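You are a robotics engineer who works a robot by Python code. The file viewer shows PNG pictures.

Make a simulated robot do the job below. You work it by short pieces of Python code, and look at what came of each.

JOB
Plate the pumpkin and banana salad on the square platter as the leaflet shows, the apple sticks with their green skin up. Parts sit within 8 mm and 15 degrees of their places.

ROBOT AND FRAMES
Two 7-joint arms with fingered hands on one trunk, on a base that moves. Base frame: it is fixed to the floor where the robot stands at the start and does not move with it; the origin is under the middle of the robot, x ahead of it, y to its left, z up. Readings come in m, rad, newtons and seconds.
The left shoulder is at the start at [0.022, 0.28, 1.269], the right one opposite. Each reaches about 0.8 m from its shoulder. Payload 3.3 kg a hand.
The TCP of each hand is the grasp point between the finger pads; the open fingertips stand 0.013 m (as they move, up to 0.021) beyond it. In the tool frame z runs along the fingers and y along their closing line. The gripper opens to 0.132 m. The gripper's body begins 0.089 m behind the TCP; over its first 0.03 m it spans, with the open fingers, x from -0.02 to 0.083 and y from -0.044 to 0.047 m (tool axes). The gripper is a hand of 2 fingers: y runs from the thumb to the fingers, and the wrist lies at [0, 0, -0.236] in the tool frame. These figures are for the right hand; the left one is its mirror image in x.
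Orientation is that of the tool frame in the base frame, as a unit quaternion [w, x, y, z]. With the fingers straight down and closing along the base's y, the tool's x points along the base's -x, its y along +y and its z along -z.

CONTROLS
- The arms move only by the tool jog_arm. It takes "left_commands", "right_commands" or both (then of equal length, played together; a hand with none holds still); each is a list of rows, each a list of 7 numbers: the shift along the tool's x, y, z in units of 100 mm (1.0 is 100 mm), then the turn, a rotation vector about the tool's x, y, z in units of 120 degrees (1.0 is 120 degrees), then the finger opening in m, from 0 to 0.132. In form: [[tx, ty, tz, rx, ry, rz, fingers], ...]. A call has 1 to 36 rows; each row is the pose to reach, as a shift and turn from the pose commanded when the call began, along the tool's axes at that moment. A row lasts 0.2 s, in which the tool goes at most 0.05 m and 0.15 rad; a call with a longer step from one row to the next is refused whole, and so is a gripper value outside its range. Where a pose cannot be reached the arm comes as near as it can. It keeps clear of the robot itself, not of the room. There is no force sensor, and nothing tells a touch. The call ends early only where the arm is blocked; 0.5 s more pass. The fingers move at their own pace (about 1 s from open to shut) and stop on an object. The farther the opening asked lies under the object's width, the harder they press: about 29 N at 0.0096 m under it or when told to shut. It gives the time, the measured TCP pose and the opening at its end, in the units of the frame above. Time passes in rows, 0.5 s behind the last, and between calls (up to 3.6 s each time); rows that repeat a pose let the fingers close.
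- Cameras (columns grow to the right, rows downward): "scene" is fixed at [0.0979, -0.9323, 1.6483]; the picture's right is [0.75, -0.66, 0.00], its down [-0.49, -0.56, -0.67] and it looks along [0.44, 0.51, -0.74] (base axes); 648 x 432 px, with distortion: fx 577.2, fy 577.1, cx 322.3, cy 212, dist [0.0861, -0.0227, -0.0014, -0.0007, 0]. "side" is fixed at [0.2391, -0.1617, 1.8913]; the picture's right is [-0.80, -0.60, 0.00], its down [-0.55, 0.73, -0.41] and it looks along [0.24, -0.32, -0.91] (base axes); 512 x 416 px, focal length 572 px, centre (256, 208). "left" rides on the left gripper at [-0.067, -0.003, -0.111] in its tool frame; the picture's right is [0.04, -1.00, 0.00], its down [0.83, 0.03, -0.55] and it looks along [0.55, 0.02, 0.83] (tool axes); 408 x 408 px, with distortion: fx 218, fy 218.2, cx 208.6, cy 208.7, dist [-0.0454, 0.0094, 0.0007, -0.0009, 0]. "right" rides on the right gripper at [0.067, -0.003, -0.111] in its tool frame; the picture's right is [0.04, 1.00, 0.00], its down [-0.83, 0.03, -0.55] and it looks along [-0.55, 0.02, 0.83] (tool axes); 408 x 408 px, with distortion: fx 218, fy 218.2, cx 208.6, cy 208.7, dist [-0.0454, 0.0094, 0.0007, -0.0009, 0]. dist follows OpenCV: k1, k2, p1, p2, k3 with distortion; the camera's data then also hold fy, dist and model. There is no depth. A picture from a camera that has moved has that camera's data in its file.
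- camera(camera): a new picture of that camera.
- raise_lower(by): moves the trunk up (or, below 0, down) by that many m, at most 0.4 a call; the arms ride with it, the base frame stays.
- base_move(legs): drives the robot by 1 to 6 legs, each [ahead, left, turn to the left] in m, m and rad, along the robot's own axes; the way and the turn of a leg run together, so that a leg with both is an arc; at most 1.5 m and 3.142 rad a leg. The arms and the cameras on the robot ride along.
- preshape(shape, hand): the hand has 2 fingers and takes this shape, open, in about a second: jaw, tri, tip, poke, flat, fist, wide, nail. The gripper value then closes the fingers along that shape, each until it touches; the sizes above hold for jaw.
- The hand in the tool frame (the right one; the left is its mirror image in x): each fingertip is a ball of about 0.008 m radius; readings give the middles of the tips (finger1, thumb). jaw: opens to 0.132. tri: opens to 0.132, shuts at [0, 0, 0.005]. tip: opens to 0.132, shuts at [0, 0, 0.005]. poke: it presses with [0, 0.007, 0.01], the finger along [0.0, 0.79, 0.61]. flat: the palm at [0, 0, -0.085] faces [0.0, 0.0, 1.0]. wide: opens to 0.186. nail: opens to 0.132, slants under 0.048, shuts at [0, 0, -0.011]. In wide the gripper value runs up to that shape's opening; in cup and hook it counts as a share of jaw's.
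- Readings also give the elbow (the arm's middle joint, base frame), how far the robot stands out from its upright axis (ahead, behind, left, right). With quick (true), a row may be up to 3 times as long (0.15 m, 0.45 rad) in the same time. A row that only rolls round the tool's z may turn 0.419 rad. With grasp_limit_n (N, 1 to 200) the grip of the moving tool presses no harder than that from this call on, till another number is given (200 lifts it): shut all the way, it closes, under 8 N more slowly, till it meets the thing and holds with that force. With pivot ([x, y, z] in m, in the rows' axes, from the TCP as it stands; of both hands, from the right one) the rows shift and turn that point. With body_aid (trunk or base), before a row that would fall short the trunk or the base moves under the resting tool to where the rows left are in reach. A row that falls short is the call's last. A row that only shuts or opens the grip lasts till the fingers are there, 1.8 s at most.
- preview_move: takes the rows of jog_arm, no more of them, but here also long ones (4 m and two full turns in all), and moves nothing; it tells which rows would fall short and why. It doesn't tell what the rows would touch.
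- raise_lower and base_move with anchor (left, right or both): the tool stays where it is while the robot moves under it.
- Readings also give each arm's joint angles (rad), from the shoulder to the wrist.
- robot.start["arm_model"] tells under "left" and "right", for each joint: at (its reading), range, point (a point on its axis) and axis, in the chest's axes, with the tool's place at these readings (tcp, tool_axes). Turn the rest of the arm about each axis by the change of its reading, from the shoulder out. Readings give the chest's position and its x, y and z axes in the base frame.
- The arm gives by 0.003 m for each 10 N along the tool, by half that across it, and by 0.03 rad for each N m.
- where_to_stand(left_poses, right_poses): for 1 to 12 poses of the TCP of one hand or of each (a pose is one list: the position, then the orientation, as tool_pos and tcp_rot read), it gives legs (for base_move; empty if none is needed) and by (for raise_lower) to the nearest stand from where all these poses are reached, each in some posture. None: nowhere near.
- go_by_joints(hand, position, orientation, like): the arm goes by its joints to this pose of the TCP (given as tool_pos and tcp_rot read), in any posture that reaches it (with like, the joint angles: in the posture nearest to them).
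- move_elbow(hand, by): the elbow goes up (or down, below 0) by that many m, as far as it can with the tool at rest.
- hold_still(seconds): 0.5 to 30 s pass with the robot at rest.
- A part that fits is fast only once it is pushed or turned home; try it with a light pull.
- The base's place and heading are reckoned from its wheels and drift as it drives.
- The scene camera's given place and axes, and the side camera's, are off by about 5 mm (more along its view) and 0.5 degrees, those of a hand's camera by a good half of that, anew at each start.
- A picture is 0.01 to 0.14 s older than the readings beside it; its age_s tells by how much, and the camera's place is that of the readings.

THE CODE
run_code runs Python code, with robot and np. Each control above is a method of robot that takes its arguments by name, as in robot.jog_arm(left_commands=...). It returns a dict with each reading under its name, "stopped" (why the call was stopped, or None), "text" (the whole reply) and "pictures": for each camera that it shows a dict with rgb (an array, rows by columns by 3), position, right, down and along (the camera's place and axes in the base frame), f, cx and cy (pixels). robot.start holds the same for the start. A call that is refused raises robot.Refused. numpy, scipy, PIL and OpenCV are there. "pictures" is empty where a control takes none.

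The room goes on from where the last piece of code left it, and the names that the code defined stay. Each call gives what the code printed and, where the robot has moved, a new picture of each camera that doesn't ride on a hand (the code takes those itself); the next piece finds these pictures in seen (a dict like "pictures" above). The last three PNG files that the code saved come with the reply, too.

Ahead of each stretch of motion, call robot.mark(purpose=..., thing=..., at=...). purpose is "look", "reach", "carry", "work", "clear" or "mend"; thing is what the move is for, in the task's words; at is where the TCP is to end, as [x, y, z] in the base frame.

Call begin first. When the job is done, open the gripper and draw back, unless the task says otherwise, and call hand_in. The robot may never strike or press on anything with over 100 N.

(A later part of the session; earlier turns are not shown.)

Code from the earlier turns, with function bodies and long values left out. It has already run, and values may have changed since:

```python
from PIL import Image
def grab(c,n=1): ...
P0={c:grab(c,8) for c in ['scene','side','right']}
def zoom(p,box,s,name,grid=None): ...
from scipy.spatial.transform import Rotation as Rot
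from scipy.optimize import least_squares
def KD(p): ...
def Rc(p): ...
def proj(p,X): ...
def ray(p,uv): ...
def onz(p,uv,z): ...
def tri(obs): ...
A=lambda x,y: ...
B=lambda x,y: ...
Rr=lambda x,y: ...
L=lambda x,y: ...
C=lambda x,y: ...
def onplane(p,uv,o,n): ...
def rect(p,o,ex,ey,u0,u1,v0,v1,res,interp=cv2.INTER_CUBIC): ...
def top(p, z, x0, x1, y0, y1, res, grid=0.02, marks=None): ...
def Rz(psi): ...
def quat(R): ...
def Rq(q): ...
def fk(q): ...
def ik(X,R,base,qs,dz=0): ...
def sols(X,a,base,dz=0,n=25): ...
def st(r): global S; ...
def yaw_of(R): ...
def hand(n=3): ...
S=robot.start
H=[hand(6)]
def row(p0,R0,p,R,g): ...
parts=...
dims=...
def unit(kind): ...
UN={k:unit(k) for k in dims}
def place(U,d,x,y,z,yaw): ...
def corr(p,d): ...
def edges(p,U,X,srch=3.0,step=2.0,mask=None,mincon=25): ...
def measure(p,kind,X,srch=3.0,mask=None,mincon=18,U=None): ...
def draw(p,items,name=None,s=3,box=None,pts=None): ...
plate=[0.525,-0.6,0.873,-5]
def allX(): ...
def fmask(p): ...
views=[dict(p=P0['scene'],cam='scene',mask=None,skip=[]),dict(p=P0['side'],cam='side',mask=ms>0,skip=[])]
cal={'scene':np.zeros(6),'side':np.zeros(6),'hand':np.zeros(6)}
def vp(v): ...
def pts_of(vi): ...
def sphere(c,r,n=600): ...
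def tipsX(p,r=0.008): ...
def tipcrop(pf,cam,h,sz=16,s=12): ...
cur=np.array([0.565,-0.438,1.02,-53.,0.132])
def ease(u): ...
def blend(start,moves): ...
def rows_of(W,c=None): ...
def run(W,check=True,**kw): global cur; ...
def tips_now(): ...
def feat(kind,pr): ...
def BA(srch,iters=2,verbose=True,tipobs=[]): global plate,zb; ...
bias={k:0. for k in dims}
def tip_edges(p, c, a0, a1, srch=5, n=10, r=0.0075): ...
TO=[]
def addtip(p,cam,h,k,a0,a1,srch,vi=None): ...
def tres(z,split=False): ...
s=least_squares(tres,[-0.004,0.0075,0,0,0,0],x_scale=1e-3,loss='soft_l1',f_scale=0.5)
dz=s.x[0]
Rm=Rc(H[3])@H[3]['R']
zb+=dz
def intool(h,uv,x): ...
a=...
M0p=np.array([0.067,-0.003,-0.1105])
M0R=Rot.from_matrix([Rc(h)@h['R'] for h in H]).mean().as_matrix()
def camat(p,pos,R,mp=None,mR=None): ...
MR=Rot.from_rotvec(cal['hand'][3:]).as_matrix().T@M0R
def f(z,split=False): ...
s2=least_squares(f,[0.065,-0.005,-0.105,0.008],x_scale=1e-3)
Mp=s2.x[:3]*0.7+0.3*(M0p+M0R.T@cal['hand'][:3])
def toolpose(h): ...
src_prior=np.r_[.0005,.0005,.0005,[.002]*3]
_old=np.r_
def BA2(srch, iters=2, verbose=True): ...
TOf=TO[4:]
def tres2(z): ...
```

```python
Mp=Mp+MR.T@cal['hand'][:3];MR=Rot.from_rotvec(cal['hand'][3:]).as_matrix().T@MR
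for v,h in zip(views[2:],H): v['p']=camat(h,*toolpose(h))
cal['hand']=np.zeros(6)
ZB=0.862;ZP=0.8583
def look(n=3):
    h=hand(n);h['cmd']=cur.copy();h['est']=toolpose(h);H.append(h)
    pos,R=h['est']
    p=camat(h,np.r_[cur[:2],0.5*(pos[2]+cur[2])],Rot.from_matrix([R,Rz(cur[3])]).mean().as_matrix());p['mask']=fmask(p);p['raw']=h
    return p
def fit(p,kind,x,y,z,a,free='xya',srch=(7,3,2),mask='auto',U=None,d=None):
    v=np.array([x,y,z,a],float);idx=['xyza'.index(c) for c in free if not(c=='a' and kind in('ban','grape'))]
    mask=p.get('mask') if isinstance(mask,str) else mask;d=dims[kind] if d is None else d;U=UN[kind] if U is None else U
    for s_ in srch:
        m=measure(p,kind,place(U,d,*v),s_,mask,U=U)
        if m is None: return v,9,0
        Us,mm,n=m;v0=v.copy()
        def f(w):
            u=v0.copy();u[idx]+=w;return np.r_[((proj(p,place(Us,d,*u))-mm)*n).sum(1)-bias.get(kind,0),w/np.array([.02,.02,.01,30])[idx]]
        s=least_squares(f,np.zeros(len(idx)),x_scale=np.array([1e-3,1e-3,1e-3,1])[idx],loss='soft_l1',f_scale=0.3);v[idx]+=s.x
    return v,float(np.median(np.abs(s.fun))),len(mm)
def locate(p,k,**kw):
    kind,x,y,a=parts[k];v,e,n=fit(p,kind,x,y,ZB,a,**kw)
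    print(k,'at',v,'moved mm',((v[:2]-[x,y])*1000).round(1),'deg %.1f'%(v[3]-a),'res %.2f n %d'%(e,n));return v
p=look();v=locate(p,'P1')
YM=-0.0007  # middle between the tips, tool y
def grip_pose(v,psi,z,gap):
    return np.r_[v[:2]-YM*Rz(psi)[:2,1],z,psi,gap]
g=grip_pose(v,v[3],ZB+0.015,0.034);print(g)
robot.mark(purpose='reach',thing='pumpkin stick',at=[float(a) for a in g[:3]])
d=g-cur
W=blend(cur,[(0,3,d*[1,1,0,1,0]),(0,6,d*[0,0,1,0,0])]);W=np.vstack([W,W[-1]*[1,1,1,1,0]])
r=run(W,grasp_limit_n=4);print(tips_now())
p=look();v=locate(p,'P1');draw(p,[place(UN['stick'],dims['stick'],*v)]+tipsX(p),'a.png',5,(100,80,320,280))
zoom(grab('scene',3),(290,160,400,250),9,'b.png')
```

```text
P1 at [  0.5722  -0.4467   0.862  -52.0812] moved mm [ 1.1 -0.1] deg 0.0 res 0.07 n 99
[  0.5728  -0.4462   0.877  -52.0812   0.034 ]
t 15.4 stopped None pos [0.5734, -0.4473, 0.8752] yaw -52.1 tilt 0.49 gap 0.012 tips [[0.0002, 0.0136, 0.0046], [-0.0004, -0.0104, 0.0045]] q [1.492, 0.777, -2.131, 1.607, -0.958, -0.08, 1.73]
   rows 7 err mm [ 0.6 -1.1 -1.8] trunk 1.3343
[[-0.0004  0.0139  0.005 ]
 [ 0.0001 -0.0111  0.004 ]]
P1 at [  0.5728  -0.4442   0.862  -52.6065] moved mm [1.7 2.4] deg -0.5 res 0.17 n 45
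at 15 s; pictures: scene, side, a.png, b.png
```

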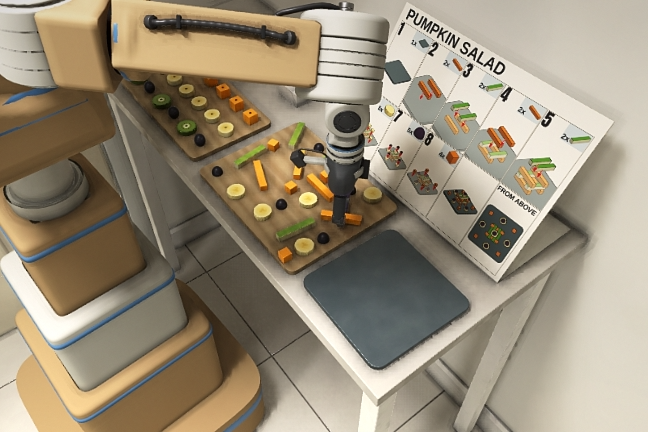

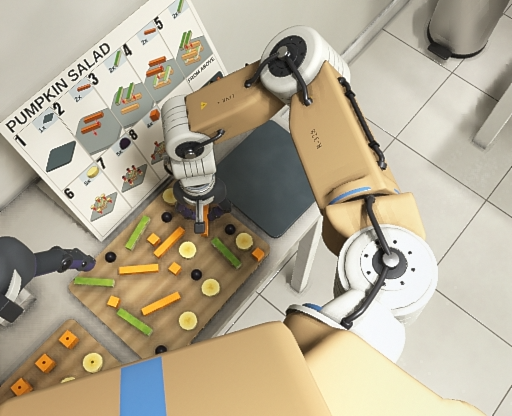

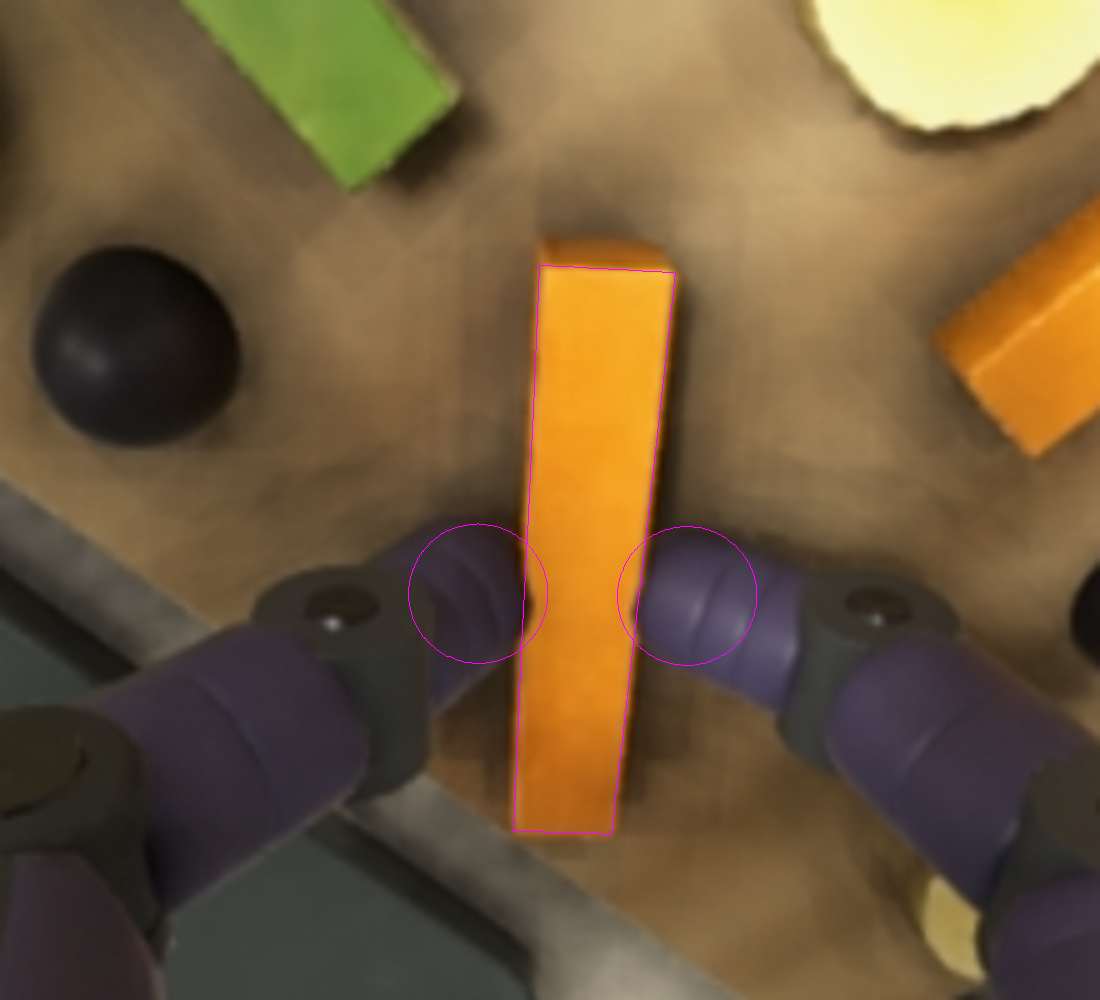

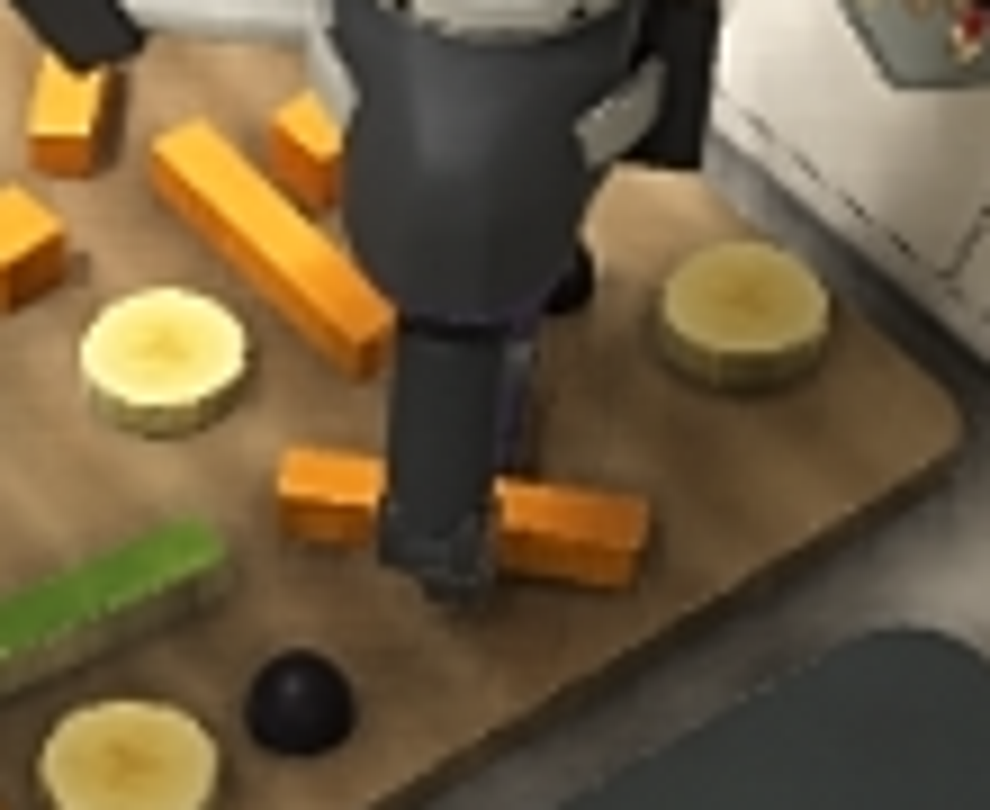

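```python
YAWMAX=14.0
def run(W,check=True,**kw):
    global cur
    W=np.array(W,float);D=np.diff(np.vstack([cur,W]),axis=0)
    assert len(W)<=36,len(W)
    assert np.linalg.norm(D[:,:3],axis=1).max()<0.0499
    rows=rows_of(W)
    if check:
        t=robot.preview_move(right_commands=rows)['text']
        if 'fall short' in t: print(t); raise RuntimeError('short')
    r=robot.jog_arm(right_commands=rows,**kw)
    cur=W[-1].copy(); st(r)
    print('   rows',len(W),'err mm',((np.array(r['right_tool_pos'])-cur[:3])*1000).round(1),'trunk',r['chest position'][2])
    if r['stopped']: print(r['text']); raise RuntimeError('stopped')
    return r
def arc(c,t,zs,gap_at=2,gap_n=1,nu=None,nd=None,vmax=0.04,lead=None):
    # rise, travel and turn, sink: three overlapping eased moves
    d=t-c;up=zs-c[2];dn=t[2]-zs
    nu=nu or int(np.clip(np.ceil(up/0.014),3,6));nd=nd or int(np.clip(np.ceil(-dn/0.011),3,6))
    n=int(np.ceil(max(np.linalg.norm(d[:2])*1.571/vmax,abs(d[3])*1.571/YAWMAX,4)))
    a=lead if lead is not None else int(np.ceil(nu/2))
    mv=[(0,nu,[0,0,up,0,0]),(a,n,[d[0],d[1],0,d[3],0])]
    if abs(dn)>1e-6: mv.append((max(nu,a+n-int(np.ceil(nd*0.6))),nd,[0,0,dn,0,0]))
    if abs(d[4])>1e-9: mv.append((gap_at,gap_n,[0,0,0,0,d[4]]))
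    return blend(c,mv)
PC=np.array(plate[:2]);PA=plate[3]
def onplate(a,b,c=None,ang=None):
    c=PC if c is None else c;t=np.radians(PA if ang is None else ang)
    return c+a*np.array([np.cos(t),np.sin(t)])+b*np.array([-np.sin(t),np.cos(t)])
def hold_of(v):
    # part pose relative to the commanded tool pose: offset in tool x,y, and yaw
    return np.r_[(v[:2]-cur[:2])@Rz(cur[3])[:2,:2],v[3]-cur[3]]
def tool_for(xy,ang,hold,z):
    psi=ang-hold[2];return np.r_[xy-Rz(psi)[:2,:2]@hold[:2],z,psi,0]
hold=hold_of(v);drop=0.5*(p['raw']['est'][0][2]*2)-ZB;print(hold,drop)
t=tool_for(onplate(0.0245,0),PA+90,hold,ZP+drop+0.022)
W=arc(cur,t,0.925);print(len(W))
robot.mark(purpose='carry',thing='pumpkin stick',at=[float(t[0]),float(t[1]),float(ZP+drop)])
try: r=run(W)
except robot.Refused as e:
    print('refused',e);YAWMAX=8.5;W=arc(cur,t,0.925);r=run(W)
p=look()
vh,e,n=fit(p,'stick',*(cur[:2]+Rz(cur[3])[:2,:2]@hold[:2]),p['tcp'][2]-drop,cur[3]+hold[2],free='xyza');print(vh,e,n,hold_of(vh),p['tcp'][2]-vh[2])
vp_,e,n=fit(p,'plate',*PC,ZP,PA,free='xyza');print(vp_,e,n)
draw(p,[place(UN['stick'],dims['stick'],*vh),place(UN['plate'],dims['plate'],*vp_)],'a.png',2.5)
```

```text
[ 0.0016  0.0013 -0.5254] 0.013778032523469208
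19
refused row 7 steps farther than a row can; nothing moved
t 21.6 stopped None pos [0.5524, -0.605, 0.8947] yaw 84.8 tilt 0.11 gap 0.0091 tips [[0.0002, 0.0136, 0.0046], [0.0001, -0.0124, 0.0047]] q [1.55, 1.094, -2.18, 1.408, -0.942, 0.08, -1.131]
   rows 29 err mm [ 0.7 -0.1  0.6] trunk 1.3364
[ 0.5504 -0.6099  0.8836 84.3898] 0.29430458918222235 50 [ 0.0051  0.0009 -0.388 ] 0.010715757102983114
[ 0.5256 -0.6029  0.8586 -5.7638] 0.04441792140160012 20
at 22 s; pictures: scene, side, a.png
```

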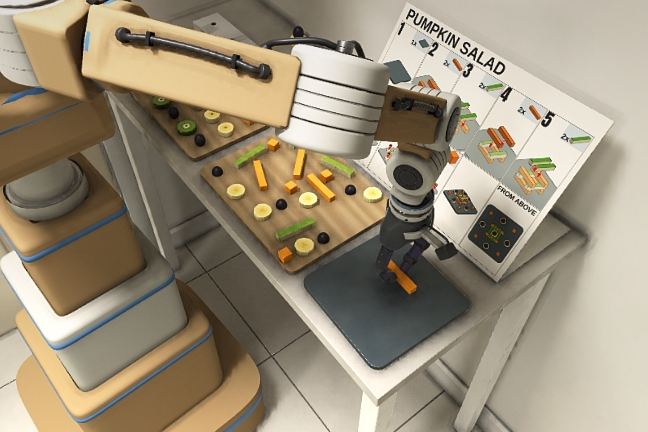

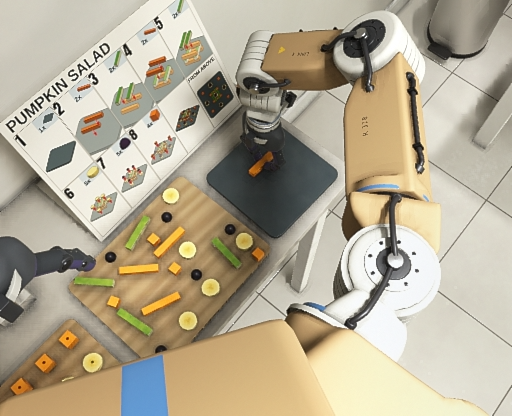

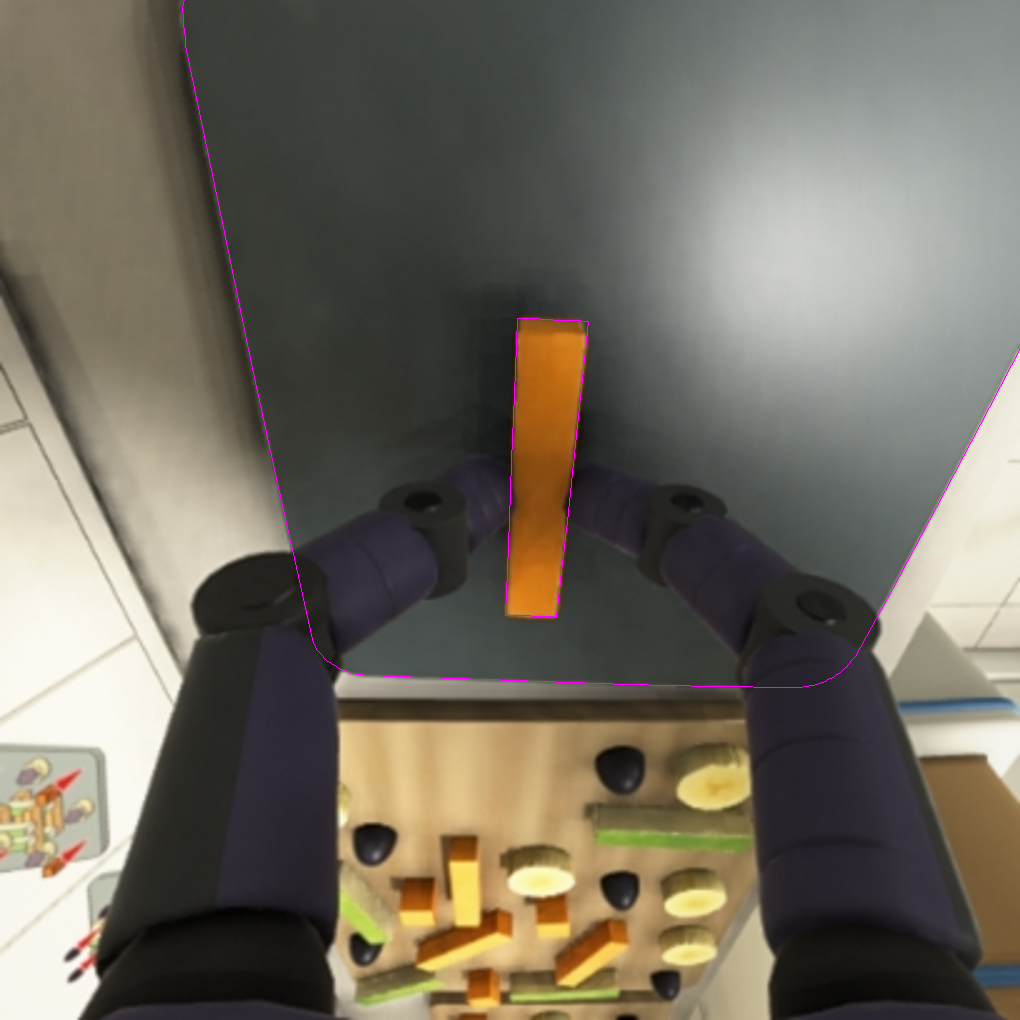

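```python
YAWMAX=8.45
def prof(i,n):
    # eased for short moves; for long ones a flat middle with 3-row ramps
    if n<=7: return ease(i/n)
    t=np.clip(i,0,n);r_=3.5;vm=1/(n-r_)
    f=lambda t:vm*(t/2-r_/(2*np.pi)*np.sin(np.pi*t/r_))
    return f(t) if t<r_ else 1-f(n-t) if t>n-r_ else vm*(t-r_/2)
def blend(start,moves):
    n=int(np.ceil(max(a+b for a,b,_ in moves)-1e-9))
    return np.array([start+sum(prof(i-a,b)*np.array(d,float) for a,b,d in moves) for i in range(1,n+1)])
def nrows(x):
    # rows for a move of x top-speed rows
    return int(np.ceil(x*1.571)) if np.ceil(x*1.571)<=7 else max(8,int(np.ceil(x+3.5)))
def arc(c,t,zs,gap_at=2,gap_n=1,nu=None,nd=None,vmax=0.04,lead=None):
    d=t-c;up=zs-c[2];dn=t[2]-zs
    nu=nu or int(np.clip(np.ceil(up/0.014),3,6));nd=nd or int(np.clip(np.ceil(-dn/0.011),3,6))
    n=max(4,nrows(max(np.linalg.norm(d[:2])/vmax,abs(d[3])/YAWMAX)))
    a=lead if lead is not None else int(np.ceil(nu/2))
    mv=[(0,nu,[0,0,up,0,0]),(a,n,[d[0],d[1],0,d[3],0])]
    if abs(dn)>1e-6: mv.append((max(nu,a+n-int(np.ceil(nd*0.6))),nd,[0,0,dn,0,0]))
    if abs(d[4])>1e-9: mv.append((gap_at,gap_n,[0,0,0,0,d[4]]))
    return blend(c,mv)
UBOX=unit('cube') if len(unit('cube'))==8 else None
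vh,e,n=fit(p,'stick',*(cur[:2]+Rz(cur[3])[:2,:2]@hold[:2]),p['tcp'][2]-drop,cur[3]+hold[2],free='xyza',U=UBOX);print(vh,e,n,hold_of(vh),p['tcp'][2]-vh[2])
PC=np.array([0.5257,-0.6034])
def setdown(xy,ang,hold,ztcp,thing,rel,n=4):
    zerr=H[-1]['est'][0][2]-cur[2]
    t=tool_for(xy,ang,hold,ztcp-zerr);d=t-cur
    robot.mark(purpose='carry',thing=thing,at=[float(a) for a in t[:3]])
    run(blend(cur,[(0,n-1,d*[1,1,0,1,0]),(0,n,d*[0,0,1,0,0])]))
    robot.mark(purpose='clear',thing=thing,at=[float(a) for a in t[:3]])
    run([np.r_[cur[:4],rel]]);print(tips_now())
setdown(onplate(0.0245,0),PA+90,hold,ZP+0.0135,'pumpkin stick',0.028)
p=look()
def toplate(v):
    t=np.radians(PA);d=v[:2]-PC;return np.array([(d@[np.cos(t),np.sin(t)])*1000,(d@[-np.sin(t),np.cos(t)])*1000,(v[2]-ZP)*1000,v[3]-PA]).round(1)
vh,e,n=fit(p,'stick',*onplate(0.0245,0),ZP,PA+90,free='xyza',U=UBOX);print(toplate(vh),e,n)
draw(p,[place(UBOX,dims['stick'],*vh)]+tipsX(p),'a.png',5,(100,80,320,280))
```

```text
[ 0.5505 -0.6063  0.8801 84.2182] 0.07778051385427948 49 [ 0.0015  0.0011 -0.5596] 0.014237026980706169
t 22.7 stopped None pos [0.5535, -0.6046, 0.8738] yaw 84.6 tilt 0.36 gap 0.0093 tips [[0.0002, 0.0136, 0.0046], [-0.0004, -0.0115, 0.0049]] q [1.48, 1.061, -2.176, 1.36, -0.88, 0.082, -1.131]
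   rows 4 err mm [ 2.  -0.2  2.5] trunk 1.3379
t 24.0 stopped None pos [0.5532, -0.6041, 0.8729] yaw 84.6 tilt 0.16 gap 0.0319 tips [[0.0001, 0.0226, 0.0041], [-0.0003, -0.0231, 0.0046]] q [1.478, 1.059, -2.176, 1.356, -0.88, 0.084, -1.133]
   rows 1 err mm [1.7 0.3 1.6] trunk 1.3377
[[-0.0004  0.0216  0.0043]
 [ 0.0005 -0.0226  0.0043]]
[23.8  3.5 -3.2 89.9] 0.3305511353275147 94
at 24 s; pictures: scene, side, a.png
```

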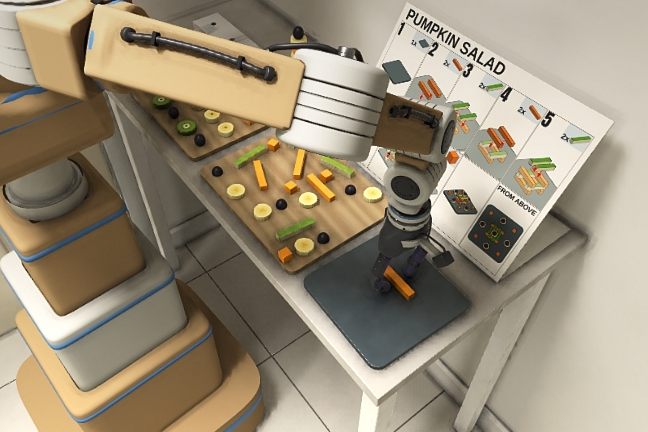

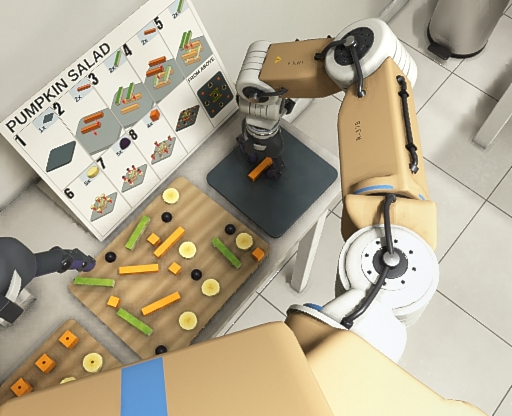

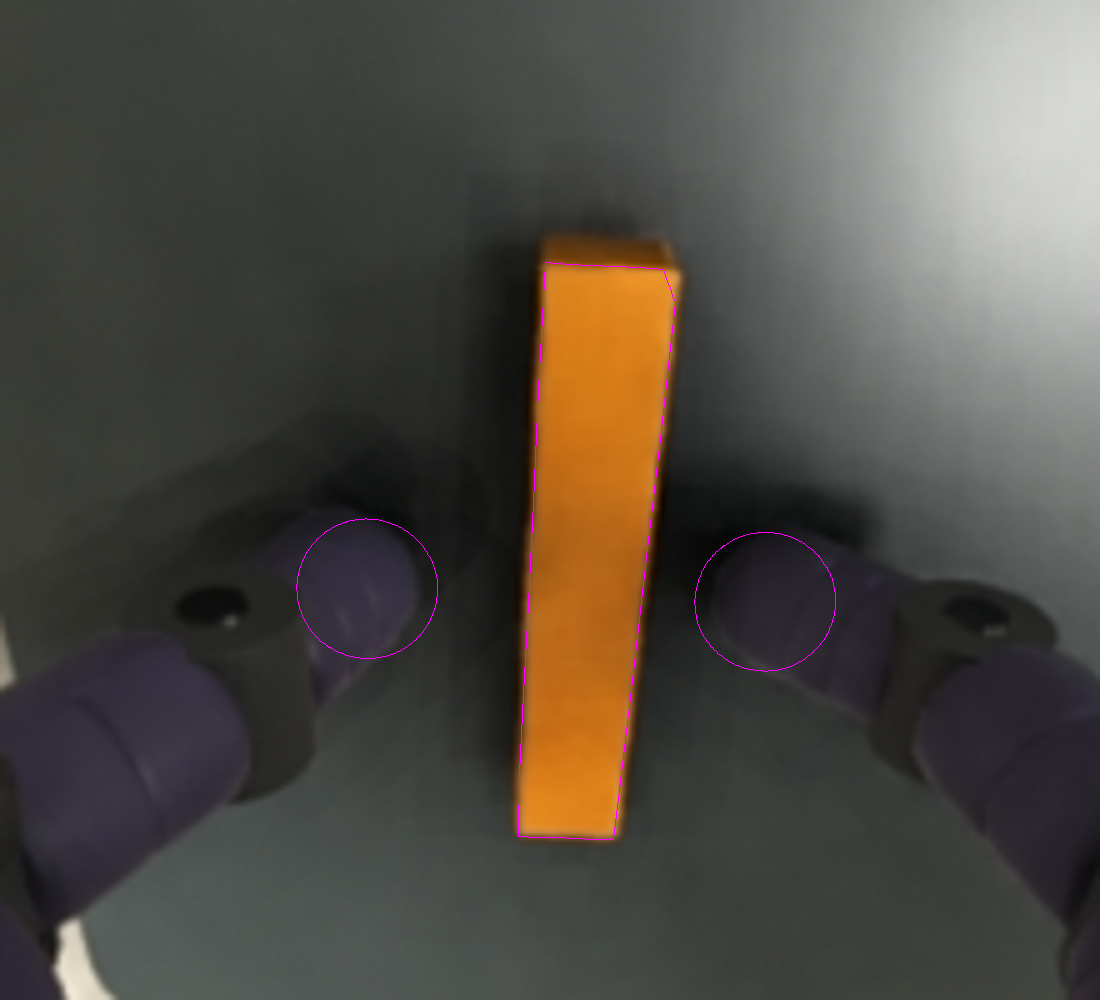

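```python
def fit(p,kind,x,y,z,a,free='xya',srch=(7,3,1.5),mask='auto',U=None,d=None):
    v=np.array([x,y,z,a],float);idx=['xyza'.index(c) for c in free if not(c=='a' and kind in('ban','grape'))]
    mask=p.get('mask') if isinstance(mask,str) else mask;d=dims[kind] if d is None else d;U=UN[kind] if U is None else U
    for s_ in srch:
        m=measure(p,kind,place(U,d,*v),s_,mask,U=U)
        if m is None: return v,9,0
        Us,mm,n=m;v0=v.copy()
        if s_>2 and kind in('stick','cube','ban','apple'):
            # leave out top edges whose side face shows, as they can be mixed up with its lower edge
            lo=((proj(p,place(Us*[1,1,0],d,*v))-proj(p,place(Us,d,*v)))*n).sum(1);k=(lo<1.0)|(lo>s_+3)
            if k.sum()>=6: Us,mm,n=Us[k],mm[k],n[k]
        def f(w):
            u=v0.copy();u[idx]+=w;return np.r_[((proj(p,place(Us,d,*u))-mm)*n).sum(1)-bias.get(kind,0),w/np.array([.02,.02,.004,30])[idx]]
        s=least_squares(f,np.zeros(len(idx)),x_scale=np.array([1e-3,1e-3,1e-3,1])[idx],loss='soft_l1',f_scale=0.3);v[idx]+=s.x
    return v,float(np.median(np.abs(s.fun))),len(mm)
def outline(kind,v): return place(UN[kind],dims[kind],*v)
def show(p,items,name='a.png',box=(60,20,360,290),s=3.5): return draw(p,items,name,s,box)
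vh,e,n=fit(p,'stick',*onplate(0.0245,0),ZP,PA+90,free='xyza');print(toplate(vh),e,n)
placed={'P1':('stick',vh)};del_=parts.pop('P1');ZP=0.8587
NAME={'stick':'pumpkin stick','apple':'apple stick','ban':'banana slice','grape':'grape','cube':'pumpkin cube'}
def reach(k,psi,gap,zs,hov=0.03,**kw):
    global KEY,p,v
    KEY=k;kind,x,y,a=parts[k]
    t=grip_pose(np.array([x,y]),psi,ZB+0.015+hov,gap)
    robot.mark(purpose='reach',thing=NAME[kind],at=[float(t[0]),float(t[1]),ZB+0.015])
    run(arc(cur,t,max(zs,t[2]),**kw));print(tips_now())
    p=look();v=locate(p,k)
    vz,e,n=fit(p,kind,*v,free='xyza',srch=(1.5,1.5));print('   with z free',vz,round(e,2))
    show(p,[outline(kind,v)]+tipsX(p))
reach('P4',63.9,0.032,0.92,gap_at=3)
```

```text
[24.1 -0.5  0.6 90.1] 0.10878435300736067 99
t 27.3 stopped None pos [0.5291, -0.2685, 0.9092] yaw 63.9 tilt 0.11 gap 0.0331 tips [[0.0, 0.0244, 0.0044], [-0.0001, -0.0245, 0.0053]] q [1.443, 0.382, -1.929, 1.848, -1.208, -0.23, 0.332]
   rows 15 err mm [ 0.3 -2.5  2.2] trunk 1.3363
[[-0.0003  0.0244  0.005 ]
 [ 0.0001 -0.0248  0.005 ]]
P4 at [ 0.5303 -0.265   0.862  63.8445] moved mm [0.9 1.3] deg -0.1 res 0.18 n 105
   with z free [ 0.5304 -0.2646  0.8607 63.8328] 0.1
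at 27 s; pictures: scene, side, a.png
```

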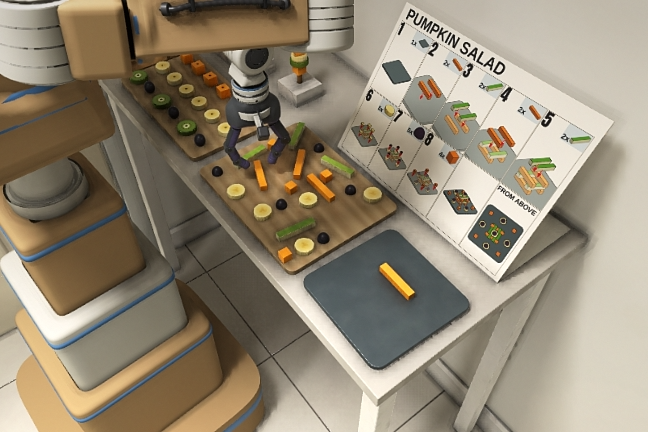

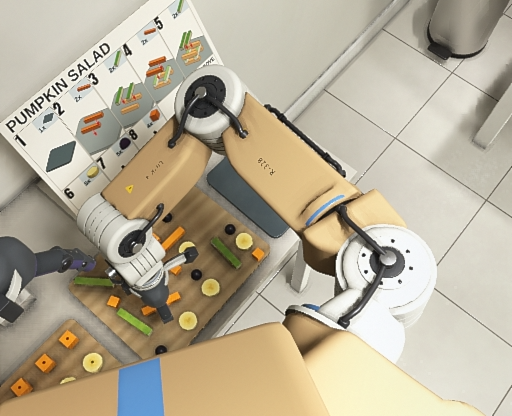

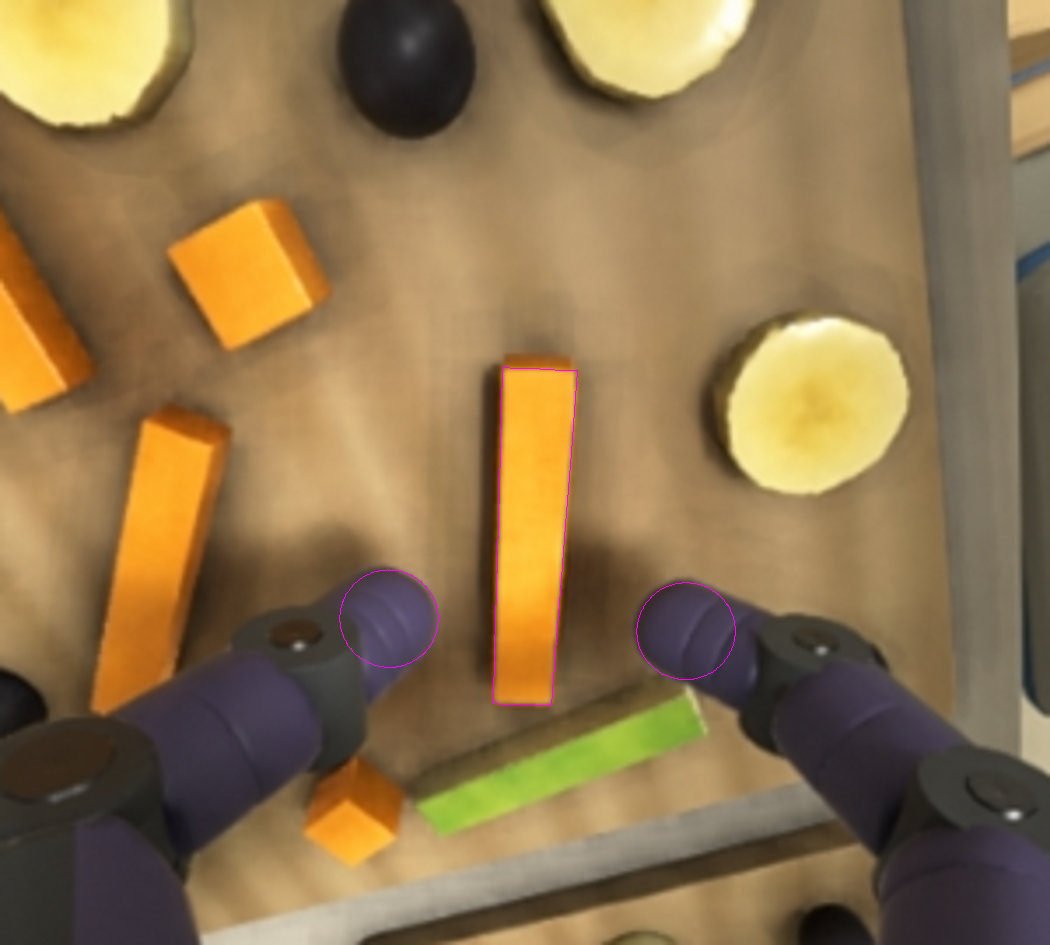

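```python
def pick(dpsi=0,h=0.0145,psi=None,force=4,off=(0,0),n=5):
    global p,v,hold,drop,KIND
    kind=KIND=parts[KEY][0]
    vz,e,_=fit(p,kind,*v,free='xyza',srch=(1.5,1.5))
    if abs(vz[2]-ZB)>0.004: vz=v
    psi=(vz[3]+dpsi) if psi is None else psi
    g=grip_pose(vz,psi,cur[2]-(p['tcp'][2]-vz[2]-h),cur[4]);g[:2]+=Rz(psi)[:2,:2]@off;d=g-cur
    robot.mark(purpose='reach',thing=NAME[kind],at=[float(a) for a in g[:3]])
    W=blend(cur,[(0,3,d*[1,1,0,1,0]),(0,n,d*[0,0,1,0,0])]);W=np.vstack([W,W[-1]*[1,1,1,1,0]])
    run(W,grasp_limit_n=force)
    p=look();v,e,n_=fit(p,kind,vz[0],vz[1],p['tcp'][2]-h,vz[3],free='xyza',srch=(5,3,1.5))
    hold=hold_of(v);drop=p['tcp'][2]-v[2];print('hold',hold*[1000,1000,1],'drop %.4f res %.2f n %d'%(drop,e,n_))
    show(p,[outline(kind,v)]+tipsX(p),'b.png',(90,70,330,290),4)
def carry(xy,ang,zbase,zs,hov=0.018,**kw):
    global p,v,hold,drop,DEST
    DEST=(np.array(xy),ang,zbase)
    t=tool_for(xy,ang,hold,zbase+drop+hov)
    robot.mark(purpose='carry',thing=NAME[KIND],at=[float(t[0]),float(t[1]),float(zbase+drop)])
    run(arc(cur,t,max(zs,t[2]),**kw))
    p=look();v,e,n_=fit(p,KIND,*(cur[:2]+Rz(cur[3])[:2,:2]@hold[:2]),p['tcp'][2]-drop,cur[3]+hold[2],free='xyza',srch=(3,1.5,1.5))
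    print('hold now',hold_of(v)*[1000,1000,1],'drop %.4f res %.2f n %d'%(p['tcp'][2]-v[2],e,n_))
    vp_,e2,n2=fit(p,'plate',*PC,ZP,PA,free='xyza',srch=(4,2,1.5));print('platter',toplate(vp_),round(e2,2),n2)
    it=[outline(KIND,v),outline('plate',vp_)]
    for k,(kind,w) in placed.items():
        w2,e3,n3=fit(p,kind,*w,free='xya',srch=(4,2,1.5))
        if n3>20: print('  ',k,toplate(w2),round(e3,2),n3);it.append(outline(kind,w2))
    draw(p,it,'a.png',2.5)
pick()
assert 0.007<S['right_finger_gap']<0.016 and abs(hold[0])<0.005
carry(onplate(-0.0245,0),PA+90,ZP,0.92)
```

```text
t 29.4 stopped None pos [0.531, -0.2648, 0.8755] yaw 63.8 tilt 0.26 gap 0.0236 tips [[-0.0004, 0.0187, 0.0047], [0.0001, -0.0201, 0.0041]] q [1.368, 0.344, -1.977, 1.733, -1.127, -0.272, 0.255]
   rows 6 err mm [ 1.2 -0.5  1.2] trunk 1.3395
hold [ 2.6399 -0.665  -0.0429] drop 0.0138 res 0.11 n 71
Traceback (most recent call last):
  File "code30", line 30, in <module>
    assert 0.007<S['right_finger_gap']<0.016 and abs(hold[0])<0.005
           ^^^^^^^^^^^^^^^^^^^^^^^^^^^^^^^^^^^^^^^^^^^^^^^^^^^^^^^^
AssertionError
at 29 s; pictures: scene, side, b.png
```

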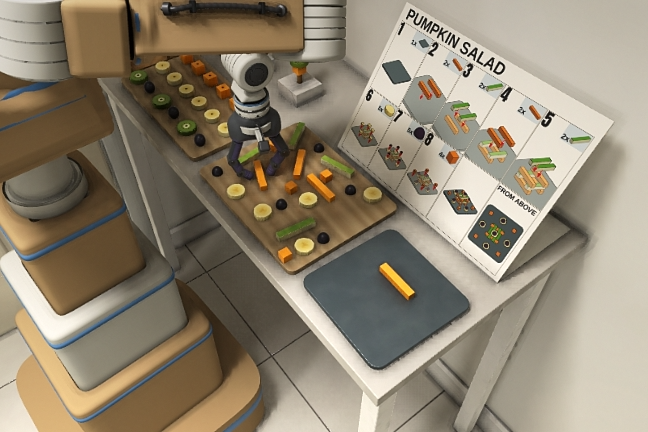

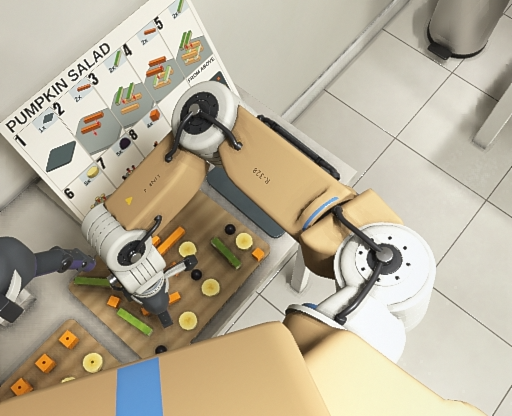

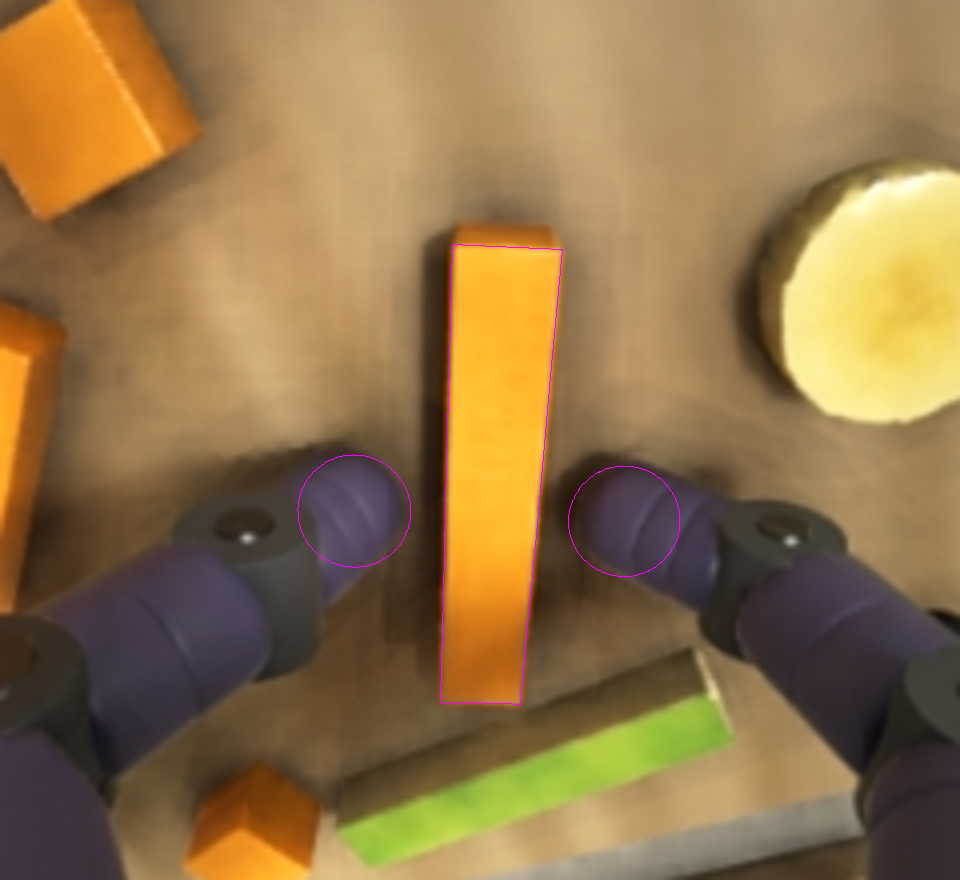

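```python
print(tips_now())
r=robot.hold_still(seconds=0.7);st(r);print(tips_now())
p=look();v,e,n_=fit(p,'stick',*v,free='xyza',srch=(5,3,1.5));hold=hold_of(v);drop=p['tcp'][2]-v[2];print(hold,drop)
show(p,[outline('stick',v)]+tipsX(p),'b.png',(90,70,330,290),4)
zoom(grab('scene',3),(210,120,310,210),9,'a.png')
```

```text
[[-0.0005  0.0178  0.0053]
 [-0.0002 -0.0202  0.0053]]
t 30.1 stopped None pos [0.53, -0.2645, 0.8777] yaw 64.0 tilt 0.11 gap 0.0079 tips [[0.0006, 0.012, 0.0059], [-0.0001, -0.0143, 0.0057]] q [1.37, 0.344, -1.977, 1.735, -1.129, -0.271, 0.257]
[[ 0.0004  0.0129  0.0063]
 [ 0.0006 -0.0139  0.0053]]
[ 0.0026 -0.0008  0.2243] 0.014305044417179391
at 30 s; pictures: scene, side, b.png, a.png
```

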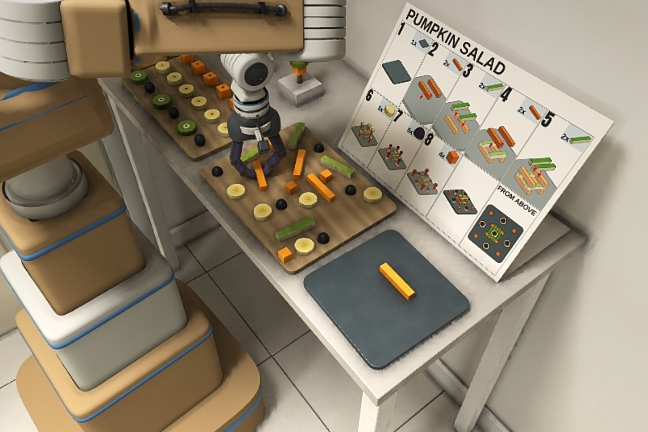

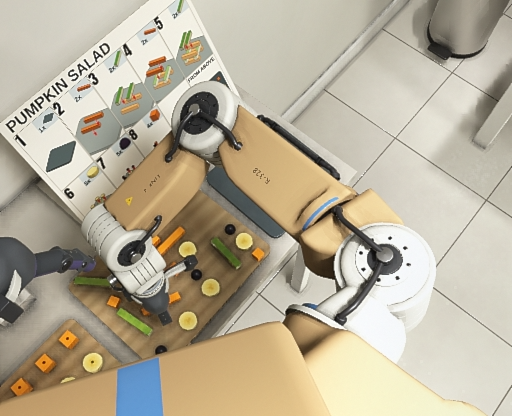

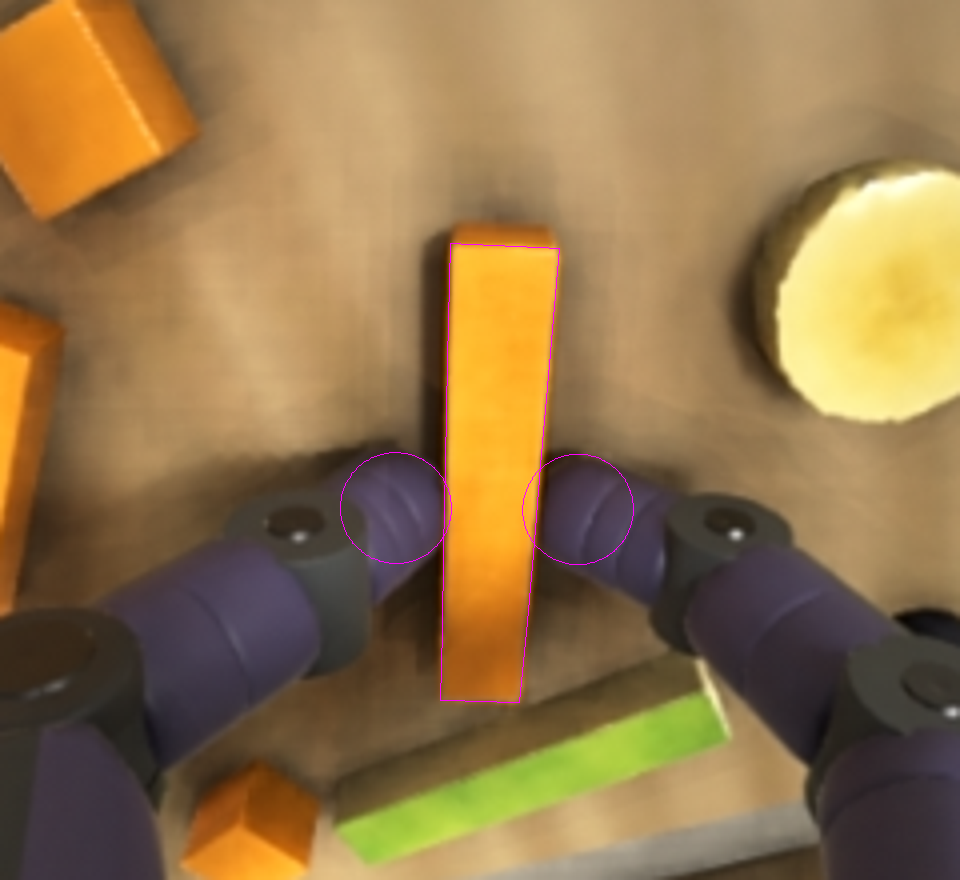

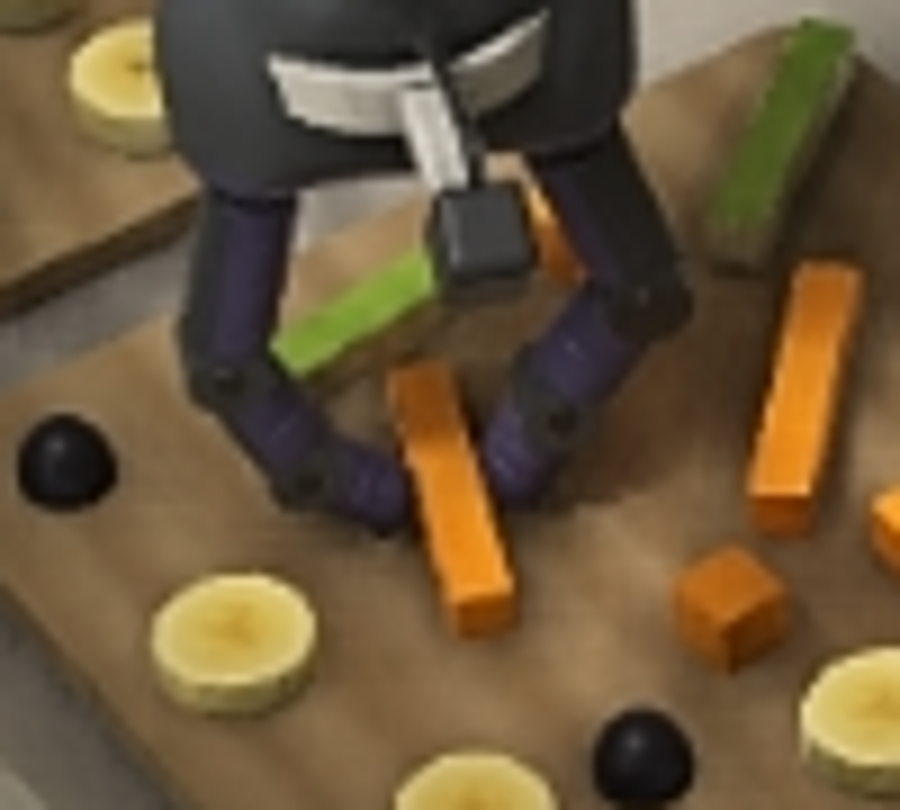

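```python
def tipgap(): t=tips_now();return t[0,1]-t[1,1]-0.0164
def pick(width,dpsi=0,h=0.0153,psi=None,force=5,off=(0,0),n=5):
    global p,v,hold,drop,KIND
    kind=KIND=parts[KEY][0]
    vz,e,_=fit(p,kind,*v,free='xyza',srch=(1.5,1.5))
    if abs(vz[2]-ZB)>0.004: vz=v
    psi=(vz[3]+dpsi) if psi is None else psi
    g=grip_pose(vz,psi,cur[2]-(p['tcp'][2]-vz[2]-h),cur[4]);g[:2]+=Rz(psi)[:2,:2]@off;d=g-cur
    robot.mark(purpose='reach',thing=NAME[kind],at=[float(a) for a in g[:3]])
    W=blend(cur,[(0,3,d*[1,1,0,1,0]),(0,n,d*[0,0,1,0,0])]);W=np.vstack([W,W[-1]*[1,1,1,1,0]])
    run(W,grasp_limit_n=force)
    for i in range(3):
        if tipgap()<width: break
        st(robot.hold_still(seconds=0.6))
    p=look();v,e,n_=fit(p,kind,vz[0],vz[1],p['tcp'][2]-h,vz[3],free='xyza',srch=(5,3,1.5))
    hold=hold_of(v);drop=p['tcp'][2]-v[2];print('hold',hold*[1000,1000,1],'drop %.4f res %.2f n %d'%(drop,e,n_),'tipgap %.4f'%tipgap())
    show(p,[outline(kind,v)]+tipsX(p),'b.png',(90,70,330,290),4)
KIND='stick'
carry(onplate(-0.0245,0),PA+90,ZP,0.92)
```

```text
t 33.6 stopped None pos [0.4998, -0.5979, 0.8908] yaw 83.9 tilt 0.26 gap 0.0083 tips [[-0.0001, 0.0119, 0.0052], [-0.0005, -0.0127, 0.0051]] q [1.52, 1.257, -2.135, 1.646, -0.96, -0.066, -1.089]
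   rows 15 err mm [-1.   0.4 -0.2] trunk 1.3362
hold now [ 2.6784 -0.4162  0.2654] drop 0.0138 res 0.08 n 47
platter [ 1.7  0.3  0.3 -0. ] 9 0
   P1 [23.7  0.9  0.2 89.9] 0.06 34
at 34 s; pictures: scene, side, a.png
```

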